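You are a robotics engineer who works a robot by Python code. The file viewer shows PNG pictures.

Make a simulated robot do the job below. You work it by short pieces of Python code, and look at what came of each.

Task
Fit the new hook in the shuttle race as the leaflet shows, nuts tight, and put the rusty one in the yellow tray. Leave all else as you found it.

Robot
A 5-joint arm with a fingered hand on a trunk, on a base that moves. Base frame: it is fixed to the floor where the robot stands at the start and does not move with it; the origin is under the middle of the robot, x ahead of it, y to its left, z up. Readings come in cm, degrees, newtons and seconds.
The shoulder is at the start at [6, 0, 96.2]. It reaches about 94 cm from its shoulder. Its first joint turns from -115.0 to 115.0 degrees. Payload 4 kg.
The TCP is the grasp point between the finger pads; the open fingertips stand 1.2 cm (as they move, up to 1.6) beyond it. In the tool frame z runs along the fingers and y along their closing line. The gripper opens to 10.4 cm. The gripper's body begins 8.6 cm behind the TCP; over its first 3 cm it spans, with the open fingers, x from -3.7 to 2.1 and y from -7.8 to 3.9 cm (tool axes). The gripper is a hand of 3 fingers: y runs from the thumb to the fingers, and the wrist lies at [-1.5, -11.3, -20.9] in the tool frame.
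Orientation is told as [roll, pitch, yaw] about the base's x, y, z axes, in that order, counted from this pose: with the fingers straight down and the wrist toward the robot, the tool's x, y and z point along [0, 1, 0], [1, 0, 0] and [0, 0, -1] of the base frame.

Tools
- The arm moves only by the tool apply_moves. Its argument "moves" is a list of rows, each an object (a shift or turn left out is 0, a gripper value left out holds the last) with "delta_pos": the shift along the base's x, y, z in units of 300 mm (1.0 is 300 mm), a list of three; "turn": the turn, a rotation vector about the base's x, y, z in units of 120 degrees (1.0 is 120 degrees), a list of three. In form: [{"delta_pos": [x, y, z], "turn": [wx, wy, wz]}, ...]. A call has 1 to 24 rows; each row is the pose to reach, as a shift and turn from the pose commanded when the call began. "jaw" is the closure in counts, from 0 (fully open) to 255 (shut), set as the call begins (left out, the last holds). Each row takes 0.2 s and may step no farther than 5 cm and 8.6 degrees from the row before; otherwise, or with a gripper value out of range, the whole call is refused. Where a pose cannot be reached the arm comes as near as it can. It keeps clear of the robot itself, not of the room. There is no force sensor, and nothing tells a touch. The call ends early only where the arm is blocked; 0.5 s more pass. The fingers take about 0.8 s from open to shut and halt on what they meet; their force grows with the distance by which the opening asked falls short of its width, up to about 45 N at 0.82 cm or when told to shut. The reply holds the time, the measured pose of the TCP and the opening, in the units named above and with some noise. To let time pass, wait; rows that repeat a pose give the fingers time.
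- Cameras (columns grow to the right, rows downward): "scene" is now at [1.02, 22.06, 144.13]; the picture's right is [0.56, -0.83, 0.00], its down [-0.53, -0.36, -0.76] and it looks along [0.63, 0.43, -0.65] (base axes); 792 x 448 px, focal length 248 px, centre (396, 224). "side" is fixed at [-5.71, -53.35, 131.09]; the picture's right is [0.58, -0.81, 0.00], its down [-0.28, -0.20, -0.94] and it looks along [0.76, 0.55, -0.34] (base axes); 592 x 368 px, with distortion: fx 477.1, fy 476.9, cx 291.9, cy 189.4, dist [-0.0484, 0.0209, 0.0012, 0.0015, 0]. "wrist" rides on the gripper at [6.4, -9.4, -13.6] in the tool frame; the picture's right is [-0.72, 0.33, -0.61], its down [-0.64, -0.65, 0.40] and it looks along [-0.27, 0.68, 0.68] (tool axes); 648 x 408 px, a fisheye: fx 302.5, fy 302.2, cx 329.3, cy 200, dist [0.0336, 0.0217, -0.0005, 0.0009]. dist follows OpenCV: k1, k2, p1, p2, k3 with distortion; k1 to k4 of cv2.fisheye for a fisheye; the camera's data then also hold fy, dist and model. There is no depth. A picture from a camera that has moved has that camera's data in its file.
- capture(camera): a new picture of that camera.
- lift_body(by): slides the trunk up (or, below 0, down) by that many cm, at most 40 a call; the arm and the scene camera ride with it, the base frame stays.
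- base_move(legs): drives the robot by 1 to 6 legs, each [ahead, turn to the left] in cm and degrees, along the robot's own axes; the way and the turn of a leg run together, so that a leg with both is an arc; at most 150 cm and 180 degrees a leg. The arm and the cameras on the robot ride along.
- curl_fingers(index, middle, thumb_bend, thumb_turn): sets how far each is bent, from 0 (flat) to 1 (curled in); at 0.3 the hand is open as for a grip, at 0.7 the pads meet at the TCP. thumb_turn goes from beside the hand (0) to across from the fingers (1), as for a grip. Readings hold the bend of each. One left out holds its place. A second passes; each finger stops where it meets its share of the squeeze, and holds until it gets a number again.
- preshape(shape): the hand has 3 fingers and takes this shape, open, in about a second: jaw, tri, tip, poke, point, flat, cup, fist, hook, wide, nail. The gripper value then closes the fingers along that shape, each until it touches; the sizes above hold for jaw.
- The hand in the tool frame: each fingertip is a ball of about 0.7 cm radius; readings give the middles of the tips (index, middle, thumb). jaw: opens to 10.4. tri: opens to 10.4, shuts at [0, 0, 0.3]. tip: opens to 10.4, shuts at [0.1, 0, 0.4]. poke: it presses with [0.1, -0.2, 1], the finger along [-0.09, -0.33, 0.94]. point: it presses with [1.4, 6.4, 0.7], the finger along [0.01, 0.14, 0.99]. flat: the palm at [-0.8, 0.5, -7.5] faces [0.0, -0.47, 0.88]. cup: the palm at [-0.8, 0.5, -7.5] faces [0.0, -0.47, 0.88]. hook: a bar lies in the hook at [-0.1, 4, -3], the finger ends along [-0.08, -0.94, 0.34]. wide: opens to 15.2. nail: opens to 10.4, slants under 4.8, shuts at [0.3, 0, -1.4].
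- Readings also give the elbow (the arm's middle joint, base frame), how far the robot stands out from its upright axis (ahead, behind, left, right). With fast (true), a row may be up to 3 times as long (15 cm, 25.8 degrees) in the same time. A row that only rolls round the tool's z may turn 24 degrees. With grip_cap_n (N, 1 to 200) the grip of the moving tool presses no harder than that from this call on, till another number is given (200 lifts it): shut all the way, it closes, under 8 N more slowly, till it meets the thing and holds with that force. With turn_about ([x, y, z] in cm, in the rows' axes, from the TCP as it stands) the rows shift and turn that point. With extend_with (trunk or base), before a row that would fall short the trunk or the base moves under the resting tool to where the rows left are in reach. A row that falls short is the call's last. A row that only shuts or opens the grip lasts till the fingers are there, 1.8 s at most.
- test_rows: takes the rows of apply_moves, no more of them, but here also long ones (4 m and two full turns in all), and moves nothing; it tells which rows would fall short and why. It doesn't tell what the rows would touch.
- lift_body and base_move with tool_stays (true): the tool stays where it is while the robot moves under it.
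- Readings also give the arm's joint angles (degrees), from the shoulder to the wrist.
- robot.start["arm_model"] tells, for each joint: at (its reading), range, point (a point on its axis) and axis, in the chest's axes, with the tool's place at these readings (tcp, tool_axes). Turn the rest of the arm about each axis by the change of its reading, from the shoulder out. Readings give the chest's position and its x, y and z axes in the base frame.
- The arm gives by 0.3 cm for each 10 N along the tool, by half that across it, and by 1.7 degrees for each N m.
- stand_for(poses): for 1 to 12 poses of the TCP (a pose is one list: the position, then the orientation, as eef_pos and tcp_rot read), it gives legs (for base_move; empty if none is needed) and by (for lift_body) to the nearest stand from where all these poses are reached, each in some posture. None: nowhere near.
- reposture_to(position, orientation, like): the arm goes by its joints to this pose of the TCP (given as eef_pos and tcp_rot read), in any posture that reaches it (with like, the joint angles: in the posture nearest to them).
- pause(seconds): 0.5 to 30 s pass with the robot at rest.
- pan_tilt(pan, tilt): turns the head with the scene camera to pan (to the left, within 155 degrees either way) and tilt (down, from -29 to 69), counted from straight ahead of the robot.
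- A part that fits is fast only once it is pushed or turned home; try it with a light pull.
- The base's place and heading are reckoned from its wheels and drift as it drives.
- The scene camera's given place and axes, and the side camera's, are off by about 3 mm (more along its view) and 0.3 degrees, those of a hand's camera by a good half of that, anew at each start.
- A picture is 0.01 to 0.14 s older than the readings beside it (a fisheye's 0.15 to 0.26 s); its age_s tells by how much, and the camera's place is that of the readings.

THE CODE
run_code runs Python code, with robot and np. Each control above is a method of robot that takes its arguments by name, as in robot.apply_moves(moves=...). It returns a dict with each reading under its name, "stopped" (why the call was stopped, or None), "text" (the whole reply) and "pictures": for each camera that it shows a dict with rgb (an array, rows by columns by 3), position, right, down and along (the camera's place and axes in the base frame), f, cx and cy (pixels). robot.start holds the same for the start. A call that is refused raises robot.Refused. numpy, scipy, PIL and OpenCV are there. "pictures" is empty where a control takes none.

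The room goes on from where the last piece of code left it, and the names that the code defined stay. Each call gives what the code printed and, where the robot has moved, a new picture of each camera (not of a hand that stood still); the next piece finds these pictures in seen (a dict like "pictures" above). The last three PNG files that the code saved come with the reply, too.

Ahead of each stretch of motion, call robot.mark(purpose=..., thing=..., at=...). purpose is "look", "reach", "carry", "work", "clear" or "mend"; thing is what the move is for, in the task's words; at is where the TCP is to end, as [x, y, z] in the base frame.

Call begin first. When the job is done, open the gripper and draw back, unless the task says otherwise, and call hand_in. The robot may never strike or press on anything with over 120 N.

Request:
begin()

```text
The code runs in /workdir/runs/start0.
time: 0.0
eef_pos: [58.88, -32.84, 95.43]
tcp_rot: [0.4, 0.0, -34.0]
opening: 10.35
shape: jaw
bend: [0.3, 0.3, 0.3, 0.97]
fingertips: [[0.55, 5.83, 0.36], [-1.12, 5.88, 0.34], [-0.02, -5.91, 0.22]]
joint angles: [33.3, 22.9, 0.0, 88.9, 0.0, 31.2, 0.9]
elbow: [20.17, -9.0, 125.92]
trunk travel left (down, up): [-47.5, 51.5]
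robot x, y, heading: [0.05, -0.16, 0.1]
stands out: [65.3, 28.6, 32.6, 38.8]
chest position: [-0.13, -0.12, 96.2]
chest axes: [[1.0, 0.0, 0.0], [0.0, 1.0, 0.0], [0.0, 0.0, 1.0]]
head pan, tilt: [34.2, 40.3]
at 0 s; pictures: scene, wrist, side
```

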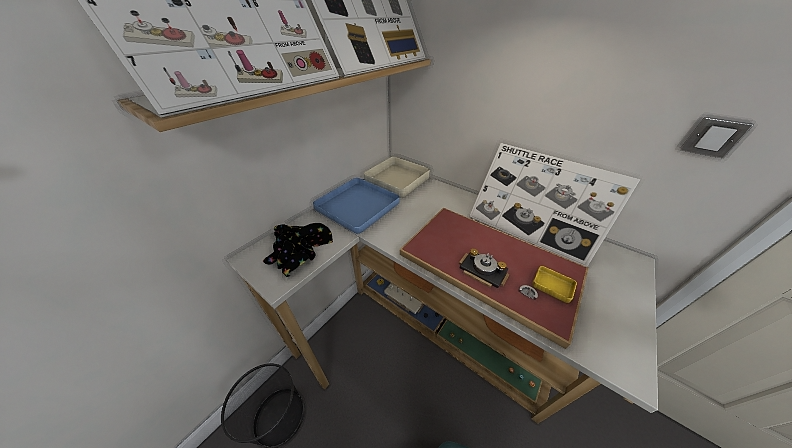

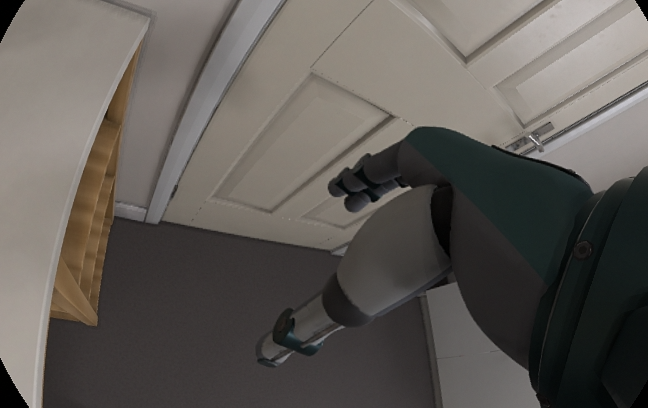

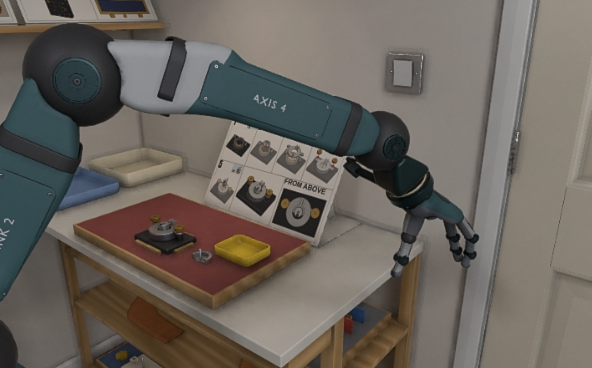

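```python
from PIL import Image
import cv2, json
s=robot.start
print({k:v for k,v in s.items() if k not in('pictures','text')})
for k,p in s['pictures'].items():
    print(k,{a:b for a,b in p.items() if a!='rgb'}, p['rgb'].shape)
def crop(p,box,scale,name):
    im=Image.fromarray(p['rgb'] if isinstance(p,dict) else p).crop(box)
    im=im.resize((int(im.width*scale),int(im.height*scale)),Image.BICUBIC); im.save(name)
crop(s['pictures']['scene'],(460,130,650,280),6,'a.png')
crop(s['pictures']['scene'],(440,230,600,320),7,'b.png')
crop(s['pictures']['side'],(120,110,350,280),5,'c.png')
```

```text
{'stopped': None, 'time': 0.0, 'eef_pos': [58.88, -32.84, 95.43], 'tcp_rot': [0.4, 0.0, -34.0], 'opening': 10.35, 'shape': 'jaw', 'bend': [0.3, 0.3, 0.3, 0.97], 'fingertips': [[0.55, 5.83, 0.36], [-1.12, 5.88, 0.34], [-0.02, -5.91, 0.22]], 'joint angles': [33.3, 22.9, 0.0, 88.9, 0.0, 31.2, 0.9], 'elbow': [20.17, -9.0, 125.92], 'trunk travel left (down, up)': [-47.5, 51.5], 'robot x, y, heading': [0.05, -0.16, 0.1], 'stands out': [65.3, 28.6, 32.6, 38.8], 'chest position': [-0.13, -0.12, 96.2], 'chest axes': [[1.0, 0.0, 0.0], [0.0, 1.0, 0.0], [0.0, 0.0, 1.0]], 'head pan, tilt': [34.2, 40.3], 'arm_model': {'at': [33.29, 22.93, 0.0, 88.91, 0.0, 31.16, 0.88], 'range': [[-112.0, 112.0], [-18.0, 155.0], [0.0, 0.0], [2.0, 147.0], [0.0, 0.0], [-115.0, 115.0], [-172.0, 172.0]], 'point': [[6.0, 0.0, -9.99], [6.0, 0.0, 0.01], [9.31, -2.18, 9.38], [19.92, -9.15, 29.81], [29.89, -15.69, 29.05], [48.6, -27.98, 20.08], [52.12, -30.29, 14.49]], 'axis': [[0.0, 0.0, -1.0], [0.5489, 0.8359, 0.0], [0.0, 0.0, 0.0], [0.5489, 0.8359, 0.0], [0.0, 0.0, 0.0], [0.5489, 0.8359, 0.0], [0.503, -0.3303, -0.7987]], 'slides': [False, False, False, False, False, False, False], 'tcp': [58.96, -32.91, -0.83], 'tool_axes':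 [[0.5591, 0.8291, 0.0092], [0.8291, -0.5591, -0.0001], [0.005, 0.0077, -1.0]]}}
scene {'position': array([  1.02,  22.06, 144.13]), 'right': array([ 0.562 , -0.8272,  0.    ]), 'down': array([-0.5345, -0.3631, -0.7632]), 'along': array([ 0.6313,  0.4289, -0.6461]), 'f': 248.3, 'cx': 396.0, 'cy': 224.0, 'age_s': 0.047} (448, 792, 3)
wrist {'position': array([ 54.83, -22.59, 108.99]), 'right': array([-0.1349, -0.784 ,  0.6059]), 'down': array([-0.8977, -0.1621, -0.4097]), 'along': array([ 0.4195, -0.5992, -0.6819]), 'f': 302.5, 'cx': 329.3, 'cy': 200.0, 'fy': 302.2, 'dist': array([ 0.0336,  0.0217, -0.0005,  0.0009]), 'model': 'fisheye', 'age_s': 0.169} (408, 648, 3)
side {'position': array([ -5.71, -53.35, 131.09]), 'right': array([ 0.5831, -0.8124,  0.    ]), 'down': array([-0.2758, -0.1979, -0.9406]), 'along': array([ 0.7642,  0.5484, -0.3395]), 'f': 477.1, 'cx': 291.9, 'cy': 189.4, 'fy': 476.9, 'dist': array([-0.0484,  0.0209,  0.0012,  0.0015,  0.    ]), 'model': 'radial', 'age_s': 0.032} (368, 592, 3)
at 0 s; pictures: a.png, b.png, c.png
```

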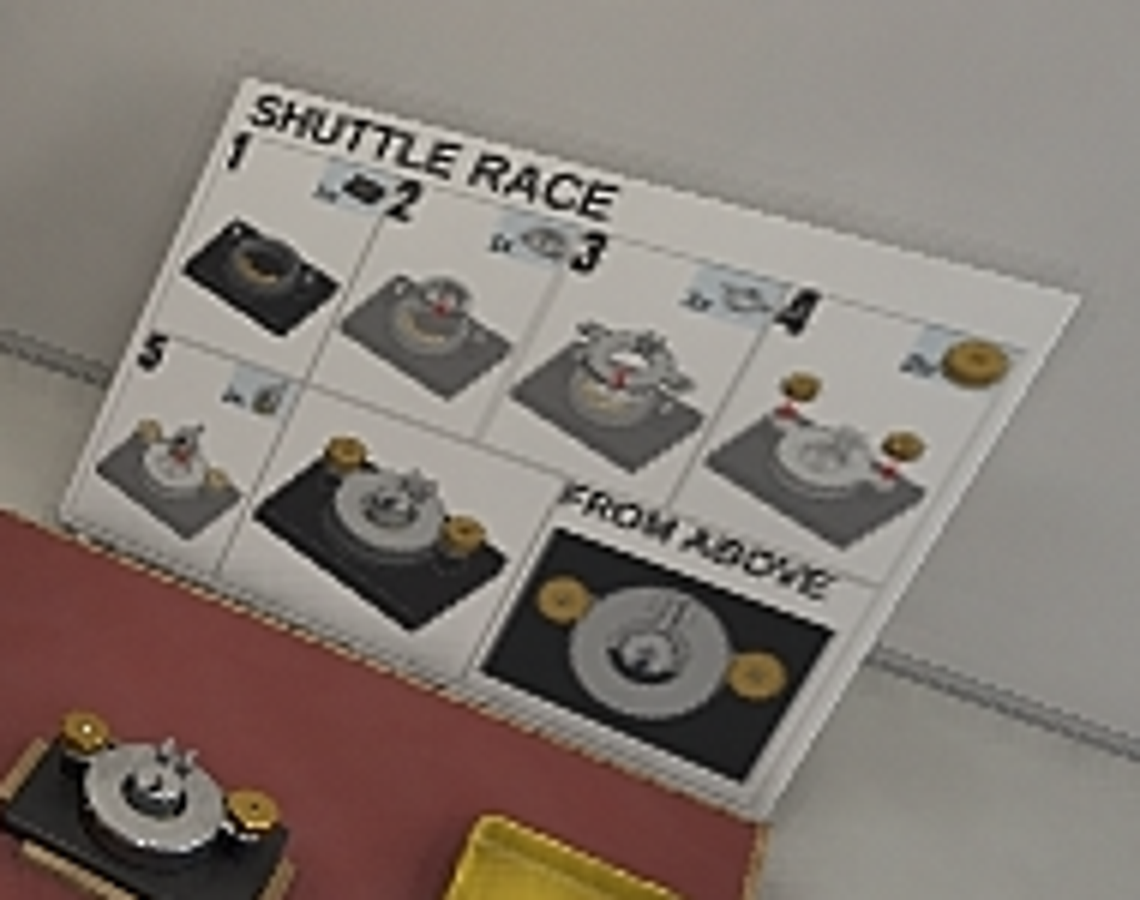

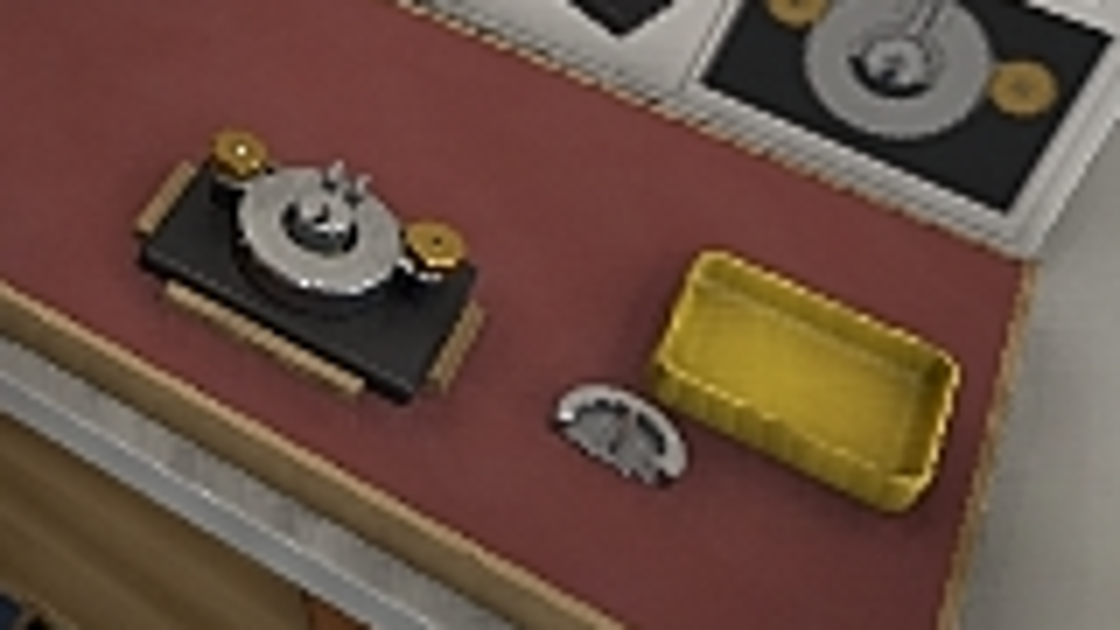

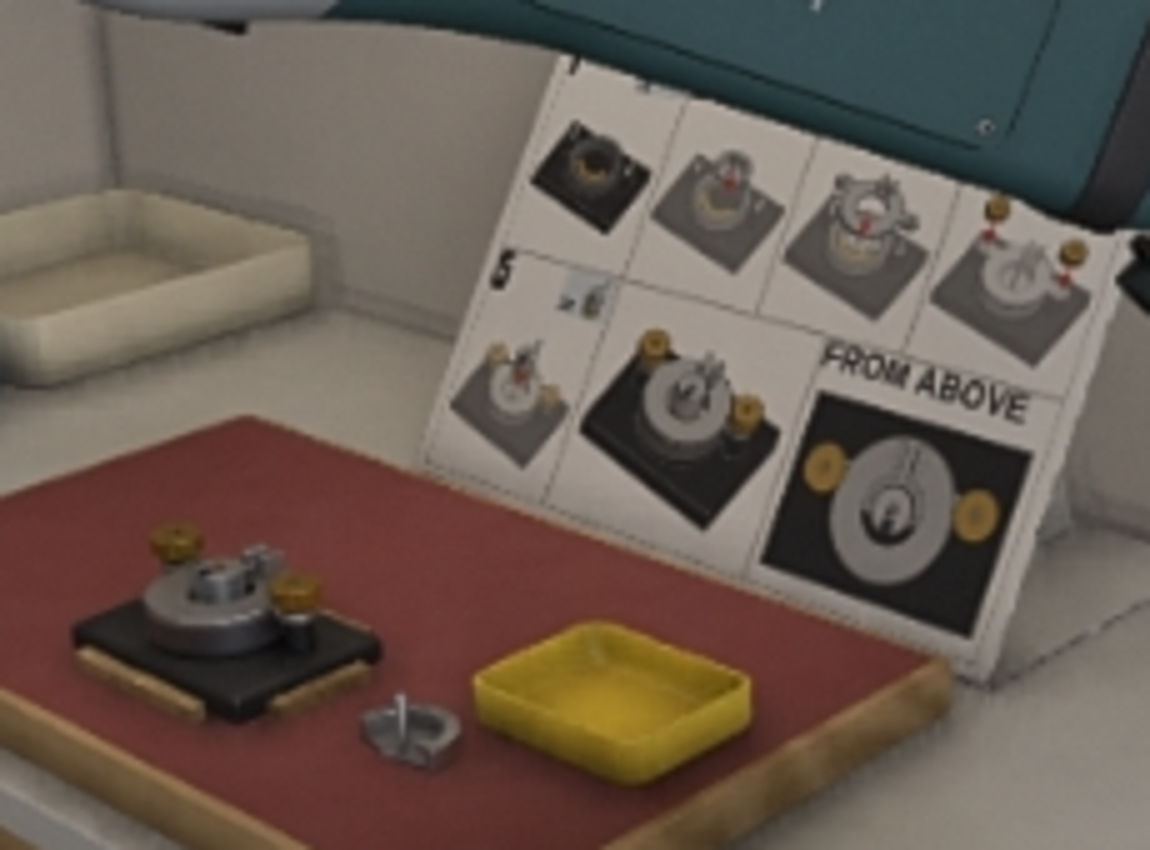

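```python
from scipy.spatial.transform import Rotation as Rot
from scipy.optimize import least_squares
np.set_printoptions(precision=3,suppress=True,linewidth=150)
def avg(cam,n=8):
    ps=[robot.capture(camera=cam)['pictures'][cam] for _ in range(n)]
    p=dict(ps[-1]); p['rgb']=np.mean([q['rgb'].astype(float) for q in ps],0).round().astype(np.uint8)
    for k in('position','right','down','along'): p[k]=np.mean([q[k] for q in ps],0)
    return p
def camR(p):
    M=np.array([p['right'],p['down'],p['along']],float).T
    U,_,Vt=np.linalg.svd(M); return U@Vt
def KD(p):
    return np.array([[p['f'],0,p['cx']],[0,p.get('fy',p['f']),p['cy']],[0,0,1.]]),np.array(p.get('dist',np.zeros(5)),float)
def ray(p,uv):
    K,D=KD(p); a=np.array(uv,float).reshape(-1,1,2)
    n=(cv2.fisheye.undistortPoints(a,K,D) if p.get('model')=='fisheye' else cv2.undistortPoints(a,K,D)).reshape(-1,2)
    d=np.c_[n,np.ones(len(n))]@camR(p).T
    d/=np.linalg.norm(d,axis=1)[:,None]
    return d[0] if np.ndim(uv)==1 else d
def proj(p,X):
    K,D=KD(p); Y=(np.array(X,float).reshape(-1,3)-p['position'])@camR(p)
    if p.get('model')=='fisheye':
        r=np.hypot(Y[:,0],Y[:,1])+1e-12; th=np.arctan2(r,Y[:,2]); td=th*(1+D[0]*th**2+D[1]*th**4+D[2]*th**6+D[3]*th**8)
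        uv=np.c_[K[0,0]*td*Y[:,0]/r+K[0,2],K[1,1]*td*Y[:,1]/r+K[1,2]]
    else:
        uv=cv2.projectPoints(Y.reshape(-1,1,3),np.zeros(3),np.zeros(3),K,D)[0].reshape(-1,2)
    return uv[0] if np.ndim(X)==1 else uv
def tri(obs):
    A=np.zeros((3,3));b=np.zeros(3)
    for p,uv in obs:
        d=ray(p,uv);M=np.eye(3)-np.outer(d,d);A+=M;b+=M@p['position']
    X=np.linalg.solve(A,b); return X,[np.round(proj(p,X)-uv,1) for p,uv in obs]
def onz(p,uv,z):
    d=ray(p,uv)
    if d.ndim==1: return p['position']+d*(z-p['position'][2])/d[2]
    return p['position']+d*((z-p['position'][2])/d[:,2])[:,None]
from PIL import ImageDraw
def zoom(p,box,scale,name,step=10,gain=1.0,pts=None,gamma=1.0):
    a=(p['rgb'] if isinstance(p,dict) else p).astype(float)
    a=np.clip(255*(a*gain/255)**gamma,0,255).astype(np.uint8)
    im=Image.fromarray(a).crop(box); im=im.resize((int(im.width*scale),int(im.height*scale)),Image.LANCZOS)
    d=ImageDraw.Draw(im)
    if step:
        for u in range(-(-box[0]//step)*step,box[2],step):
            x=(u-box[0]+.5)*scale; d.line([x,0,x,8],fill=(0,255,0)); d.text((x+2,8),str(u),fill=(0,255,0))
        for v in range(-(-box[1]//step)*step,box[3],step):
            y=(v-box[1]+.5)*scale; d.line([0,y,8,y],fill=(0,255,0)); d.text((10,y-5),str(v),fill=(0,255,0))
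    if pts is not None:
        for u,v in np.reshape(pts,(-1,2)):
            x=(u-box[0]+.5)*scale;y=(v-box[1]+.5)*scale; d.ellipse([x-1.2,y-1.2,x+1.2,y+1.2],fill=(0,255,255))
    im.save(name)
sc0=avg('scene',12); sd0=avg('side',12)
zoom(sc0,(450,240,590,310),9,'a.png',gain=1.2)
zoom(sd0,(125,205,280,275),8,'b.png',gain=1.5)
zoom(sd0,(200,115,345,245),8,'c.png',gain=1.4)
```

```text
at 0 s; pictures: a.png, b.png, c.png
```

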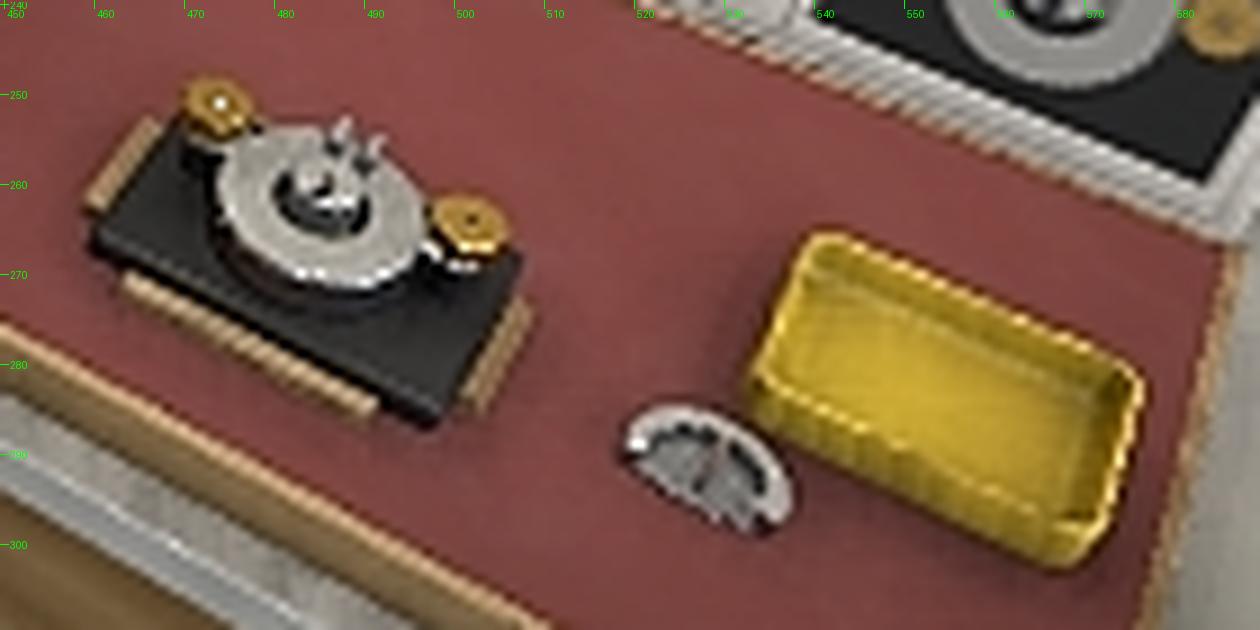

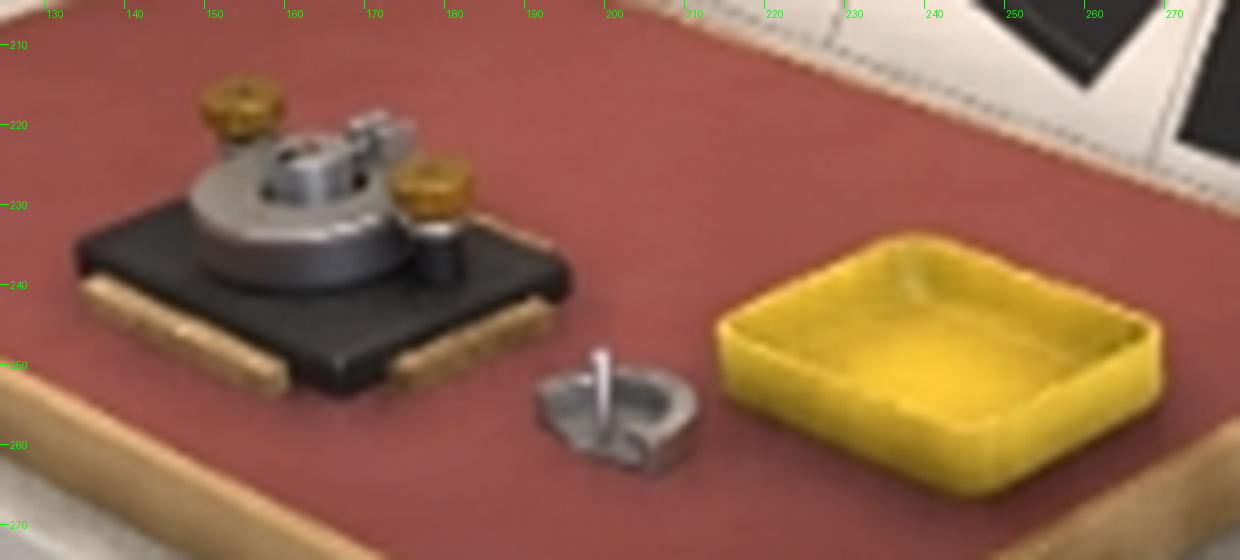

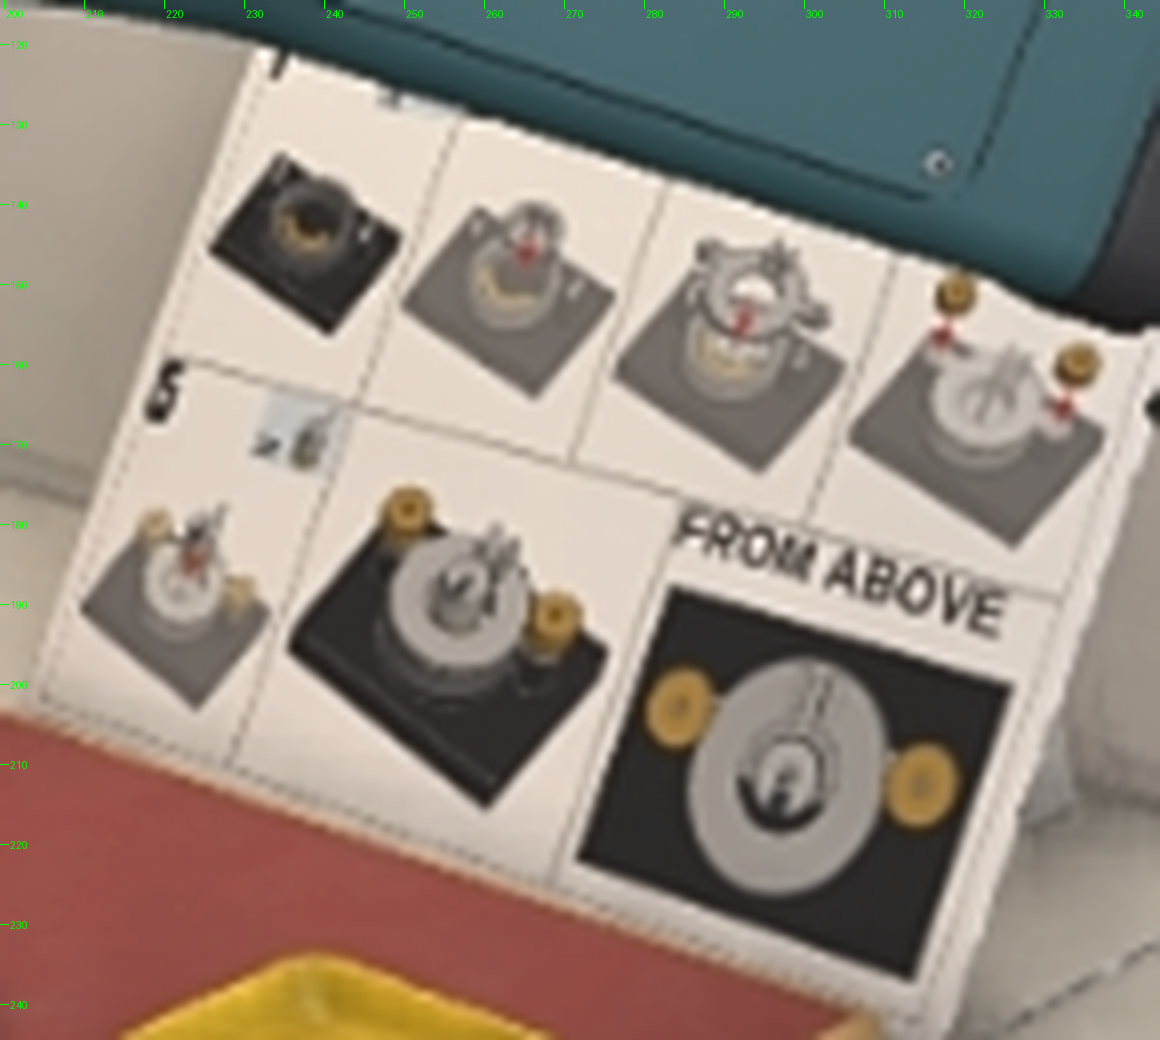

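```python
pairs={'nutL':((474,251),(154.6,216.3)),'nutR':((502,264),(178.4,226)),
'plateFR':((498,285.5),(167,249)),'plateFL':((459.5,264.5),(134,235)),'plateBR':((507.5,267.5),(196,238)),
'hookpin':((529.5,290),(199.5,248.3)),'case':((485.3,259.5),(163.2,223)),
'trayFL':((533,281.5),(214.3,245.5)),'trayBL':((540.5,265.3),(238.5,233.6)),'trayBR':((576.5,281),(269.5,245.8)),'trayFR':((571,298.5),(246,258.5)),
'boardBR':((587,267),(309.5,242)),'boardBL':((444,208),(169,193)),'boardFL':((400,250),(74,226)),'boardFR':((569,342),(213,297)),
'leafBR':((586.5,267),(317,245)),'leafBL':((470,216),(204,203))}
for k,(a,b) in pairs.items(): print(k,*tri([(sc0,a),(sd0,b)]))
for k,uv in {'leafTL':(501,142),'leafTR':(641,179)}.items():
    d=ray(sc0,uv); print(k,[sc0['position']+d*(x-sc0['position'][0])/d[0] for x in(85,90,95)])
for k,uv in {'tabFR':(657,409),'tabcorner':(358,234),'tabL':(225,258),'tabL2':(277,305),'tabBR':(656,256)}.items(): print(k,onz(sc0,uv,80))
print(tri([(sc0,(657,409)),(sd0,(281,358))]))
```

```text
nutL [58.634 32.086 87.784] [array([-0.4,  0.6]), array([ 0.6, -0.8])]
nutR [58.182 23.366 87.793] [array([-0.5,  0.7]), array([ 0.7, -0.9])]
plateFR [53.206 22.007 84.356] [array([-0.1,  0.1]), array([ 0.1, -0.1])]
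plateFL [54.148 34.384 84.133] [array([-0.6,  0.8]), array([ 0.9, -1.1])]
plateBR [61.518 21.633 84.051] [array([-0.5,  0.7]), array([ 0.7, -0.9])]
hookpin [55.463 14.327 85.802] [array([ 0.1, -0.2]), array([-0.2,  0.2])]
case [57.69  28.048 87.389] [array([-0.3,  0.4]), array([ 0.4, -0.5])]
trayFL [59.646 14.069 84.981] [array([-0.2,  0.3]), array([ 0.3, -0.4])]
trayBL [66.933 13.522 85.267] [array([-0.4,  0.5]), array([ 0.5, -0.7])]
trayBR [66.122  3.907 85.442] [array([-0.6,  0.8]), array([ 0.7, -1.2])]
trayFR [59.052  4.449 85.227] [array([-0.5,  0.7]), array([ 0.6, -1. ])]
boardBR [77.041  0.907 82.843] [array([-0.6,  0.7]), array([ 0.6, -1.1])]
boardBL [79.5   51.844 83.183] [array([-0.5,  0.8]), array([ 0.7, -1. ])]
boardFL [50.464 54.129 82.414] [array([-0.3,  0.4]), array([ 0.5, -0.5])]
boardFR [47.547  2.667 82.736] [array([-0.5,  0.7]), array([ 0.7, -0.9])]
leafBR [79.308  0.383 81.156] [array([-0.2,  0.3]), array([ 0.2, -0.4])]
leafBL [83.539 41.77  80.965] [array([-0.3,  0.5]), array([ 0.5, -0.7])]
leafTL [array([ 85.   ,  38.048, 112.472]), array([ 90.   ,  39.   , 110.588]), array([ 95.   ,  39.952, 108.703])]
leafTR [array([ 85.   ,   1.013, 110.88 ]), array([ 90.   ,  -0.24 , 108.901]), array([ 95.   ,  -1.493, 106.921])]
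tabFR [ 44.508 -15.479  80.   ]
tabcorner [50.644 73.304 80.   ]
tabL [ 15.638 103.122  80.   ]
tabL2 [14.462 72.704 80.   ]
tabBR [100.151 -19.633  80.   ]
(array([ 44.326, -15.449,  79.82 ]), [array([-0.7,  1. ]), array([ 0.9, -1.4])])
at 0 s; pictures: none, as the robot has not moved
```

```python
AM=s['arm_model']; JI=[0,1,3,5,6]
q_at=np.array(AM['at'])[JI]; PT=np.array(AM['point'])[JI]; AX=np.array(AM['axis'])[JI]; AX/=np.linalg.norm(AX,axis=1)[:,None]
RNG=np.array(AM['range'])[JI]
R0=np.array([[0,1,0],[1,0,0],[0,0,-1.]]).T
def orth(M):
    U,_,Vt=np.linalg.svd(M); return U@Vt
TA=orth(np.array(AM['tool_axes']).T); TP=np.array(AM['tcp'])
CH={'p':np.array([0,0,96.2]),'R':np.eye(3)}
def fk(q):
    R=TA.copy();p=TP.copy()
    for i in range(4,-1,-1):
        Ri=Rot.from_rotvec(AX[i]*np.radians(q[i]-q_at[i])).as_matrix(); p=PT[i]+Ri@(p-PT[i]); R=Ri@R
    return CH['p']+CH['R']@p, CH['R']@R
def rpy2R(r): return Rot.from_euler('xyz',r,degrees=True).as_matrix()@R0
def R2rpy(R): return Rot.from_matrix(R@R0.T).as_euler('xyz',degrees=True)
def Rz(a): return Rot.from_euler('z',a,degrees=True).as_matrix()
A_T=TA.T@AX[4]; W_T=TA.T@(PT[3]-TP); print('roll axis in tool',A_T,'wrist',W_T)
def read(n=5):
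    rs=[robot.capture(camera='side') for _ in range(n)]
    return rs
rs=read(10)
print(rs[0].keys())
for k in ('eef_pos','tcp_rot','joint angles','chest position','robot x, y, heading','opening'):
    try: a=np.array([r[k] for r in rs]); print(k,a.mean(0),a.std(0))
    except Exception as e: print(k,e)
print(rs[-1]['text'])
print(fk(q_at)[0],R2rpy(fk(q_at)[1]))
```

```text
roll axis in tool [0.    0.602 0.799] wrist [ -1.513 -11.349 -20.923]
dict_keys(['stopped', 'text', 'taken', 'pictures'])
eef_pos 'eef_pos'
tcp_rot 'tcp_rot'
joint angles 'joint angles'
chest position 'chest position'
robot x, y, heading 'robot x, y, heading'
opening 'opening'
taken
[ 58.96 -32.91  95.37] [  0.527   0.007 -33.994]
at 0 s; pictures: none, as the robot has not moved
```

```python
AL=np.degrees(np.arctan2(A_T[1],A_T[2]))
def Rplane(P,phi):
    Rb=Rot.from_euler('y',-(P-AL),degrees=True).as_matrix()@R0
    a=Rb@A_T
    return Rot.from_rotvec(a*np.radians(phi)).as_matrix()@Rb
def shoulder(): return CH['p']+CH['R']@np.array([6,0,0.])
def orient(pos,P,phi,off=np.zeros(3)):
    "R for which the tool point off is at pos; returns R, az"
    Rp=Rplane(P,phi); w=Rp@(W_T-off); d=np.array(pos)-shoulder()
    az=np.degrees(np.arctan2(d[1],d[0])+np.arcsin(w[1]/np.hypot(d[0],d[1])))
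    return Rz(az)@Rp,az
def ik(pos,R,q0=None):
    f=lambda q:np.r_[fk(q)[0]-pos,10*Rot.from_matrix(fk(q)[1]@R.T).as_rotvec()]
    r=least_squares(f,q_at if q0 is None else q0); return r.x,np.linalg.norm(r.fun)
def Pphi(pos,R):
    w=pos+R@W_T-shoulder(); az=np.degrees(np.arctan2(w[1],w[0])); Rp=Rz(-az)@R; a=Rp@A_T
    P=np.degrees(np.arctan2(a[0],-a[2])); rv=Rot.from_matrix(Rp@Rplane(P,0).T).as_rotvec()
    return P,np.degrees(rv@a),az
p0,Rr=fk(q_at); print(Pphi(p0,Rr))
ST={'pos':p0.copy(),'R':Rr.copy()}; ST['P'],ST['phi'],_=Pphi(p0,Rr)
def rows_of(poses):
    return [{'delta_pos':[float(x) for x in (p-ST['pos'])/30],'turn':[float(x) for x in np.degrees(Rot.from_matrix(R@ST['R'].T).as_rotvec())/120]} for p,R in poses]
for pos in [(58,28,88),(58,23.4,88),(55.5,14.3,85),(63,9,90)]:
    R,az=orient(pos,AL,0); print(pos,az,ik(np.array(pos),R))
poses=[]
for t in np.linspace(0,1,13)[1:]:
    p=p0+t*(np.array([55,12,95])-p0); poses.append((p,orient(p,AL,0)[0]))
print(robot.test_rows(moves=rows_of(poses))['text'])
for a in (1,2,4,8,20):
    print(a,robot.test_rows(moves=rows_of([(p0,Rz(a)@Rr)]))['text'])
```

```text
(np.float64(36.99495399011259), np.float64(0.8730329198007362), np.float64(-33.297209717796555))
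(58, 28, 88) 26.833165252897007 (array([-26.84 ,  22.534, 102.31 ,  18.151,   0.007]), np.float64(0.00023139771239702095))
(58, 23.4, 88) 22.7077204194836 (array([-22.715,  19.558, 106.79 ,  16.647,   0.007]), np.float64(0.00025173492165167597))
(55.5, 14.3, 85) 14.431143012598405 (array([-14.439,  14.693, 119.743,   8.559,   0.007]), np.float64(0.00031413856798729516))
(63, 9, 90) 7.470615069464391 (array([ -7.478,  18.955, 104.015,  20.026,   0.007]), np.float64(0.0002447576129642863))
every row is in reach
fingertips at the last pose, as now bent (base frame): [[60.5, 13.8, 94.7], [61.0, 12.2, 94.6], [49.2, 10.8, 94.8]]
1 every row is in reach
fingertips at the last pose, as now bent (base frame): [[64.2, -35.6, 95.1], [63.3, -37.0, 95.0], [54.0, -29.7, 95.2]]
2 every row is in reach
fingertips at the last pose, as now bent (base frame): [[64.2, -35.5, 95.1], [63.4, -37.0, 95.0], [54.0, -29.8, 95.2]]
4 would fall short: row 1 (row 1: the arm can't take that pose from this posture; short by 0.1 cm and 3.0 degrees; no clear posture reaches the last pose from here; it does with the base -10.0 cm ahead and 0.0 to the left; with extend_with the robot looks for a place from which the rows are in reach)
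fingertips at the last pose, as now bent (base frame): [[64.3, -35.3, 95.1], [63.5, -36.8, 95.0], [53.9, -30.0, 95.2]]
8 would fall short: row 1 (row 1: the arm can't take that pose from this posture; short by 0.1 cm and 7.0 degrees; no clear posture reaches the last pose from here; with extend_with the robot looks for a place from which the rows are in reach)
fingertips at the last pose, as now bent (base frame): [[64.4, -34.9, 95.1], [63.8, -36.5, 95.0], [53.7, -30.3, 95.2]]
20 would fall short: row 1 (row 1: the arm can't take that pose from this posture; short by 0.2 cm and 18.0 degrees; no clear posture reaches the last pose from here; it does with the tool turned by [-15.0, 4.0, 0.0] degrees about the base axes; with extend_with the robot looks for a place from which the rows are in reach)
fingertips at the last pose, as now bent (base frame): [[64.7, -33.7, 95.1], [64.4, -35.4, 95.0], [53.2, -31.5, 95.2]]
at 0 s; pictures: scene, wrist, side
```

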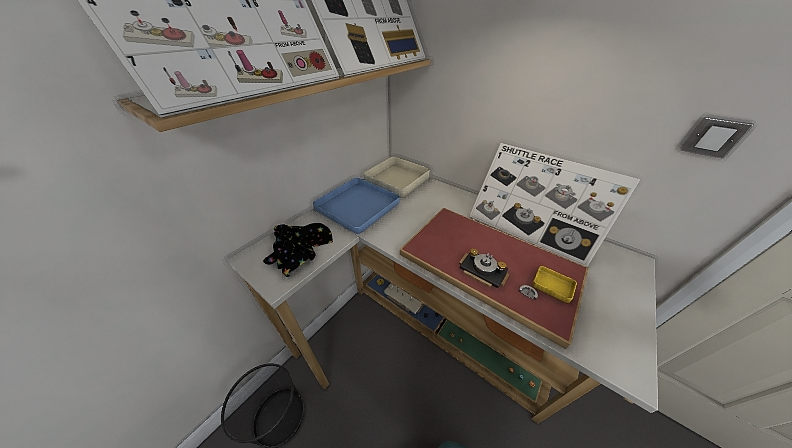

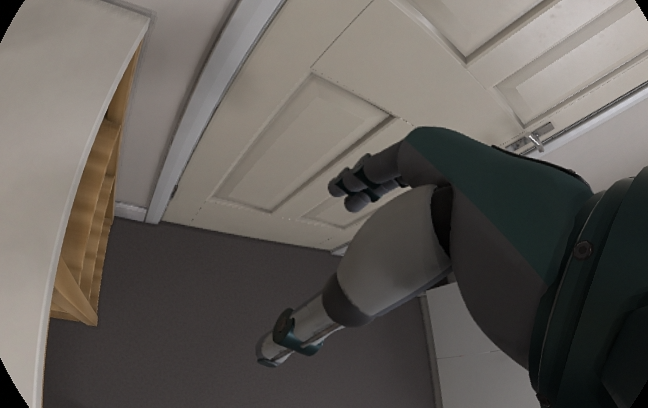

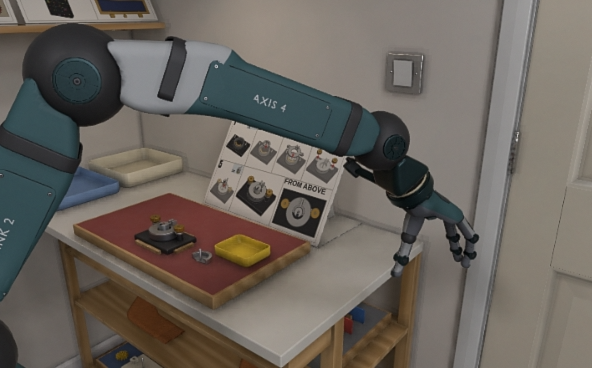

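```python
LOG=[]
def show(r):
    print({k:r.get(k) for k in('stopped','time','eef_pos','tcp_rot','opening','bend','fingertips','joint angles','chest position')})
    Rm=rpy2R(r['tcp_rot']); print(' err pos',np.array(r['eef_pos'])-ST['pos'],'rot',np.degrees(Rot.from_matrix(Rm@ST['R'].T).as_rotvec()))
def send(poses,quiet=False,**kw):
    r=None
    for i in range(0,len(poses),24):
        ch=poses[i:i+24]
        r=robot.apply_moves(moves=rows_of(ch),**kw); kw.pop('jaw',None)
        ST['pos'],ST['R']=ch[-1][0].copy(),ch[-1][1].copy(); ST['P'],ST['phi'],_=Pphi(ST['pos'],ST['R'])
        LOG.append({k:v for k,v in r.items() if k!='pictures'}); ST['r']=r
        if r['stopped']: print('STOPPED',r['text']); break
    if not quiet: show(r)
    return r
def path(wps,v=4.0,w=7.0,off=np.zeros(3),start=None):
    "wps: (pos,P,phi[,v]) of tool point off; straight pieces, on the reachable set"
    cur=start or (ST['pos']+ST['R']@off,ST['P'],ST['phi']); out=[]
    for wp in wps:
        p=np.array(wp[0],float); P=cur[1] if len(wp)<2 or wp[1] is None else wp[1]; ph=cur[2] if len(wp)<3 or wp[2] is None else wp[2]
        vv=wp[3] if len(wp)>3 else v
        Ra=orient(cur[0],cur[1],cur[2],off)[0]; Rb=orient(p,P,ph,off)[0]
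        ang=max(np.degrees(Rot.from_matrix(Rb@Ra.T).magnitude()),abs(ph-cur[2])*.9)
        n=max(1,int(np.ceil(max(np.linalg.norm(p-cur[0])/vv,ang/w)-1e-6)))
        for t in np.linspace(0,1,n+1)[1:]:
            pp=cur[0]+t*(p-cur[0]); R=orient(pp,cur[1]+t*(P-cur[1]),cur[2]+t*(ph-cur[2]),off)[0]; out.append((pp-R@off,R))
        cur=(p,P,ph)
    return out
robot.mark(purpose='reach',thing='bobbin case',at=[57.7,28,88])
r=send(path([((56,13,91.5),AL,0)]))
w1=avg('wrist',6); zoom(w1,(0,0,648,408),2,'a.png',step=50,gain=1.3)
```

```text
{'stopped': None, 'time': 3.0, 'eef_pos': [55.9, 12.98, 91.37], 'tcp_rot': [-0.1, 0.2, 13.0], 'opening': 10.35, 'bend': [0.3, 0.3, 0.3, 0.97], 'fingertips': [[0.55, 5.83, 0.36], [-1.12, 5.88, 0.34], [-0.02, -5.91, 0.22]], 'joint angles': [-12.8, 8.8, 0.0, 115.4, 0.0, 19.0, -0.2], 'chest position': [-0.13, -0.1, 96.2]}
 err pos [-0.1  -0.02 -0.13] rot [-0.142  0.173  0.104]
at 3 s; pictures: scene, wrist, side, a.png
```

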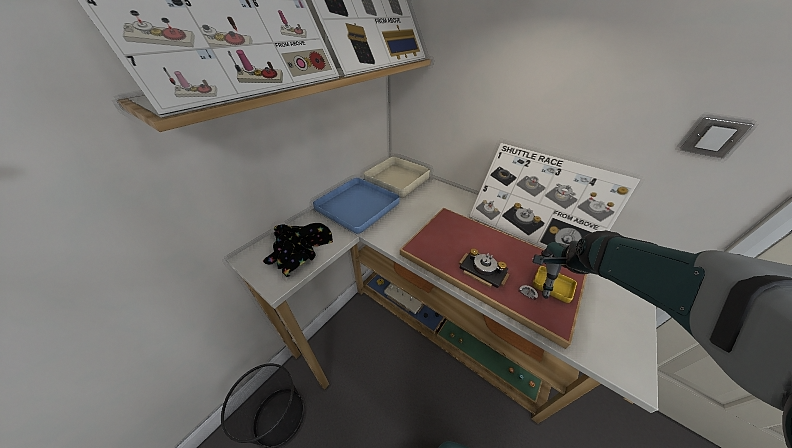

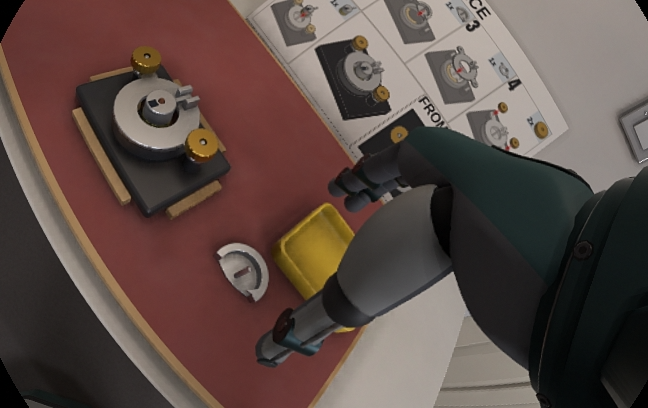

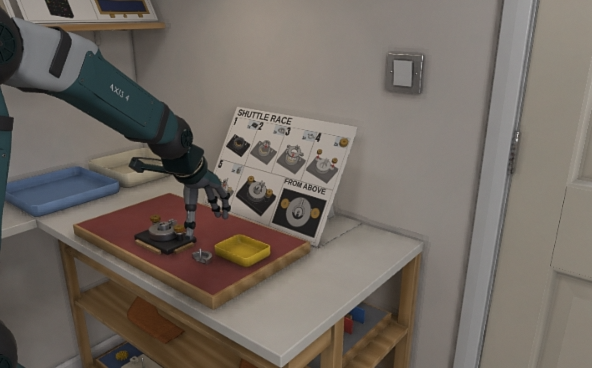

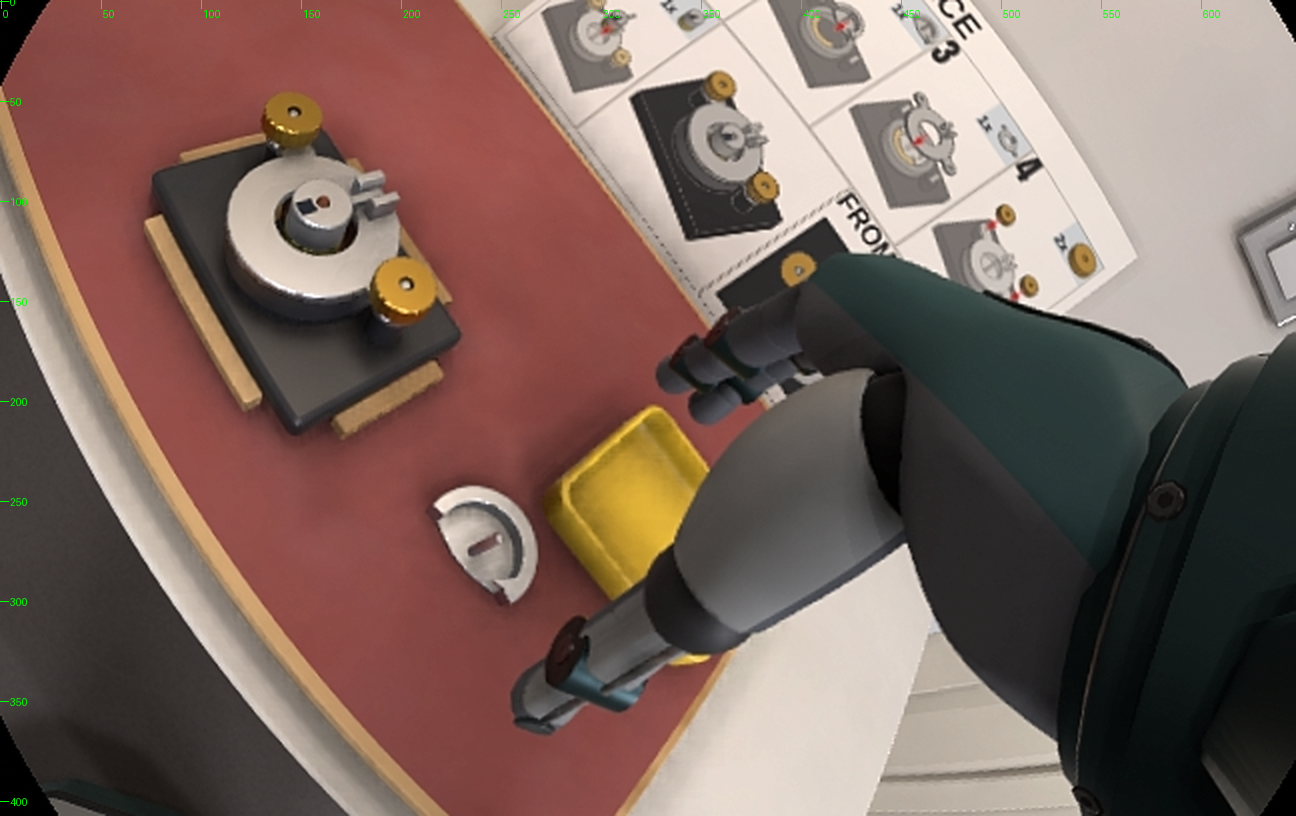

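```python
zoom(w1,(100,35,235,180),8,'a.png',gain=1.3)
zoom(w1,(205,235,280,310),12,'b.png',gain=1.2)
zoom(w1,(260,0,560,160),4,'c.png',gain=1.3,step=0)
print({a:b for a,b in w1.items() if a!='rgb'})
```

```text
{'position': array([ 45.42,  17.1 , 104.93]), 'right': array([ 0.479, -0.626,  0.615]), 'down': array([-0.494, -0.771, -0.401]), 'along': array([ 0.726, -0.112, -0.679]), 'f': 302.5, 'cx': 329.3, 'cy': 200.0, 'fy': 302.2, 'dist': array([ 0.034,  0.022, -0.001,  0.001]), 'model': 'fisheye', 'age_s': 0.177}
at 3 s; pictures: a.png, b.png, c.png
```

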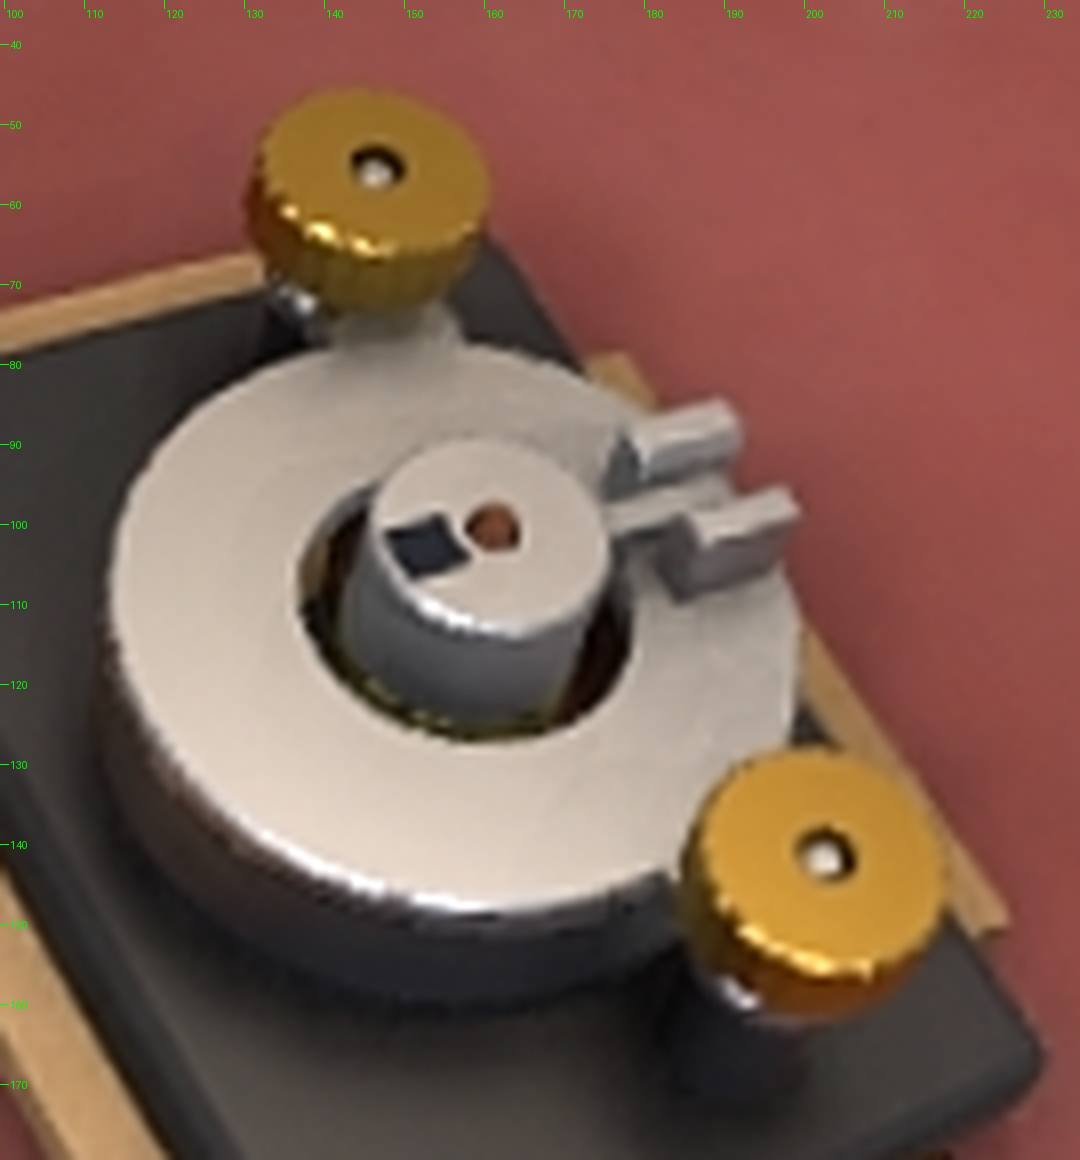

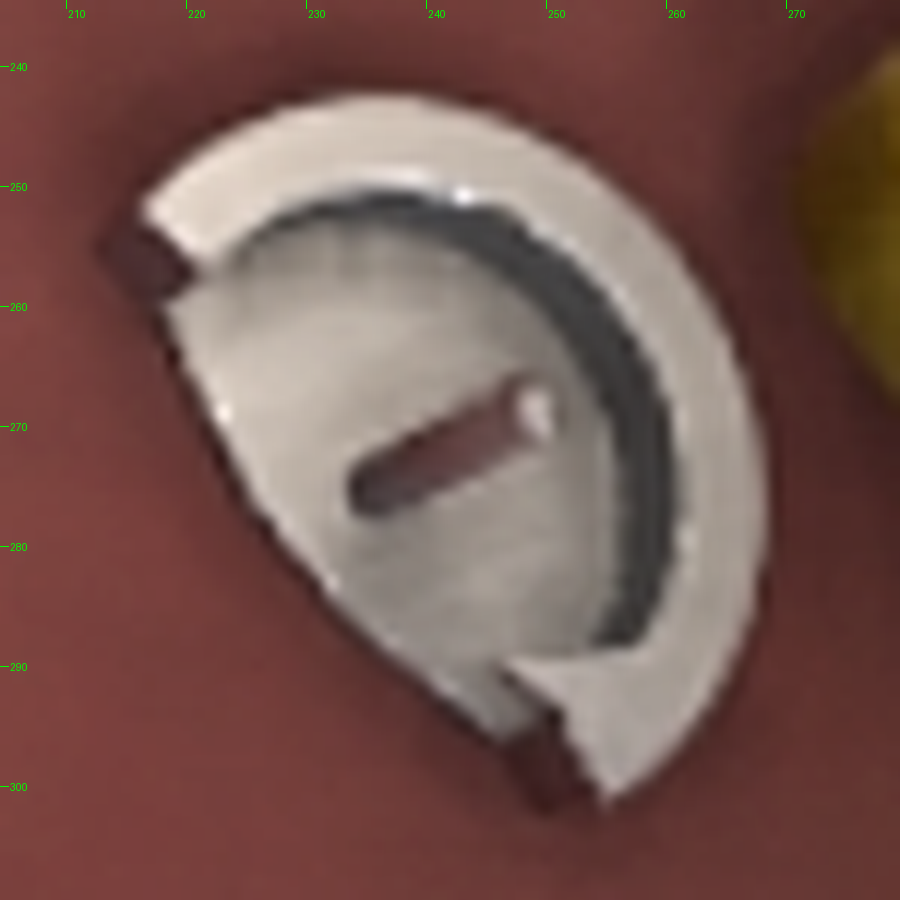

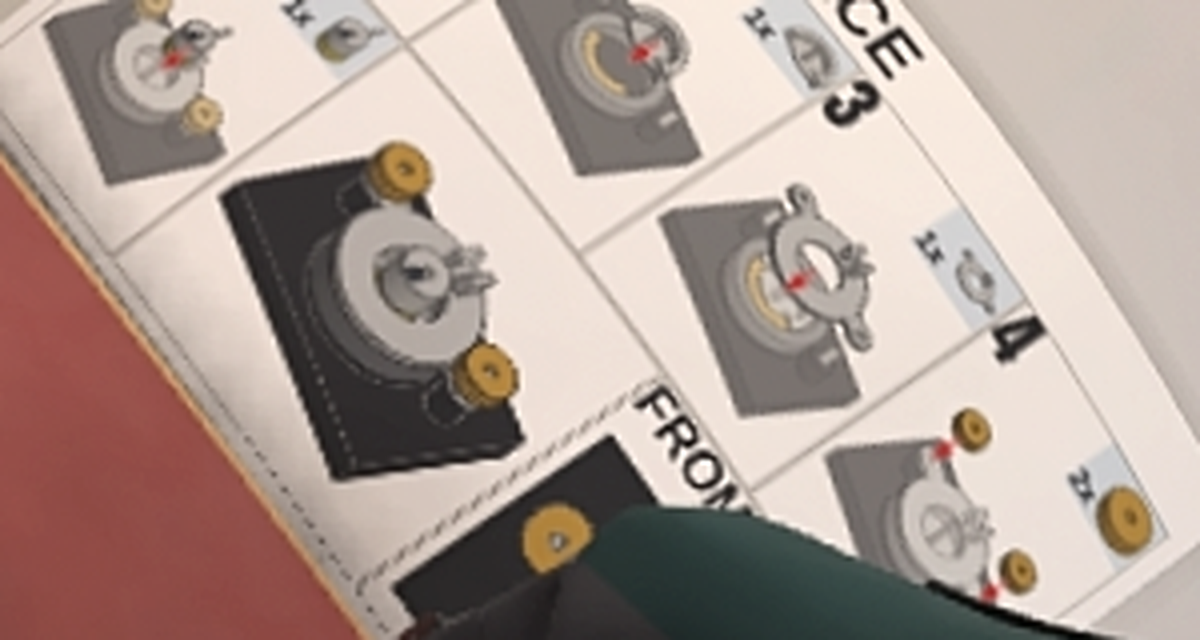

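```python
W={'nutL':(146.6,55.7),'nutR':(202.8,141.3),'case':(161,100.3),'hookpin':(249,268.6)}
for k,uv in W.items():
    print(k,*tri([(w1,uv),(sc0,pairs[k][0]),(sd0,pairs[k][1])]))
    print('   ws',*tri([(w1,uv),(sd0,pairs[k][1])]))
def circfit(P):
    P=np.array(P)[:,:2];A=np.c_[2*P,np.ones(len(P))];x=np.linalg.lstsq(A,(P**2).sum(1),rcond=None)[0]
    r=np.sqrt(x[2]+x[0]**2+x[1]**2);return x[:2],r,np.std(np.linalg.norm(P-x[:2],axis=1))
def zp(box,scale,pts): return np.array(pts,float)/scale+np.array(box[:2])-.5
b=(100,35)
ro=zp(b,8,[(108,600),(135,490),(220,390),(320,348),(480,342),(580,375),(798,630),(795,710),(640,875),(500,912),(350,890),(220,815),(135,705)])
ri=zp(b,8,[(296,580),(315,520),(365,485),(634,620),(610,690),(550,732),(480,743),(400,725),(330,670)])
ct=zp(b,8,[(370,520),(395,468),(470,437),(550,455),(603,510),(605,585),(560,625),(500,635),(420,605)])
nr=zp(b,8,[(690,860),(720,790),(800,748),(880,765),(943,850),(925,925),(850,972),(770,960),(710,915)])
for z in (85.8,86,86.2): print(z,circfit(onz(w1,ro,z)),circfit(onz(w1,ri,z)))
for z in (87.2,87.5): print('case',z,circfit(onz(w1,ct,z)))
print('nut',circfit(onz(w1,nr,87.7)))
print('fork',onz(w1,zp(b,8,[(625,428),(720,398),(735,422),(640,450),(690,515),(785,487),(798,512),(702,543)]),87.3))
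hk=zp((205,235),12,[(140,210),(230,125),(380,93),(540,130),(690,270),(765,470),(755,600),(690,730),(612,800)])
for z in (83.5,83.8,84): print('hook',z,circfit(onz(w1,hk,z)),onz(w1,hk[[0,-1]],z))
print('pinbase',onz(w1,zp((205,235),12,[(375,490)]),83))
```

```text
nutL [58.3   32.044 87.91 ] [array([ 4.3, -0.2]), array([-0.6,  1. ]), array([-0.5, -0.8])]
   ws [58.41  32.368 87.538] [array([2.5, 0.3]), array([-0.9,  0.2])]
nutR [57.905 23.407 87.823] [array([ 5.5, -0.8]), array([-0.9,  1.2]), array([-0.4, -0.7])]
   ws [57.948 23.611 87.475] [array([ 2.7, -0.5]), array([-0.8,  0.5])]
case [57.35  28.001 87.485] [array([ 4.7, -1.2]), array([-0.4,  1. ]), array([-0.7, -0.4])]
   ws [57.291 28.058 87.314] [array([ 3.1, -0. ]), array([-1. ,  0.4])]
hookpin [55.373 14.435 85.745] [array([ 4.1, -0.1]), array([-0.4,  0. ]), array([-0.8,  0.5])]
   ws [55.406 14.513 85.668] [array([ 3.2, -0.9]), array([-0.9,  0.7])]
85.8 (array([57.304, 28.375]), np.float64(3.487851547740134), np.float64(0.042217752371732906)) (array([57.34 , 28.403]), np.float64(1.6947671334962247), np.float64(0.013658558512845458))
86 (array([57.18 , 28.257]), np.float64(3.451386816451976), np.float64(0.0417763749292682)) (array([57.215, 28.285]), np.float64(1.6770487107737406), np.float64(0.013515761246637097))
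86.2 (array([57.056, 28.139]), np.float64(3.4149220851630653), np.float64(0.041334997486803776)) (array([57.09 , 28.167]), np.float64(1.6593302880499339), np.float64(0.013372963980430795))
case 87.2 (array([57.12 , 28.142]), np.float64(1.168296583668358), np.float64(0.015565058637208806))
case 87.5 (array([56.922, 27.955]), np.float64(1.1485284519680297), np.float64(0.015301690470762165))
nut (array([57.498, 23.583]), np.float64(1.1911250985905988), np.float64(0.06271798599374248))
fork [[58.976 28.707 87.3  ]
 [60.148 28.695 87.3  ]
 [60.113 28.366 87.3  ]
 [58.961 28.409 87.3  ]
 [58.971 27.522 87.3  ]
 [60.113 27.455 87.3  ]
 [60.05  27.135 87.3  ]
 [58.883 27.184 87.3  ]]
hook 83.5 (array([55.441, 14.595]), np.float64(2.4559033590003123), np.float64(0.017715078730344974)) [[55.062 16.99  83.5  ]
 [54.791 12.213 83.5  ]]
hook 83.8 (array([55.301, 14.63 ]), np.float64(2.421523003998233), np.float64(0.017467084161093095)) [[54.927 16.991 83.8  ]
 [54.66  12.281 83.8  ]]
hook 84 (array([55.207, 14.654]), np.float64(2.3986027673296886), np.float64(0.01730175444825727)) [[54.837 16.992 84.   ]
 [54.572 12.327 84.   ]]
pinbase [[55.247 14.634 83.   ]]
at 3 s; pictures: none, as the robot has not moved
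```

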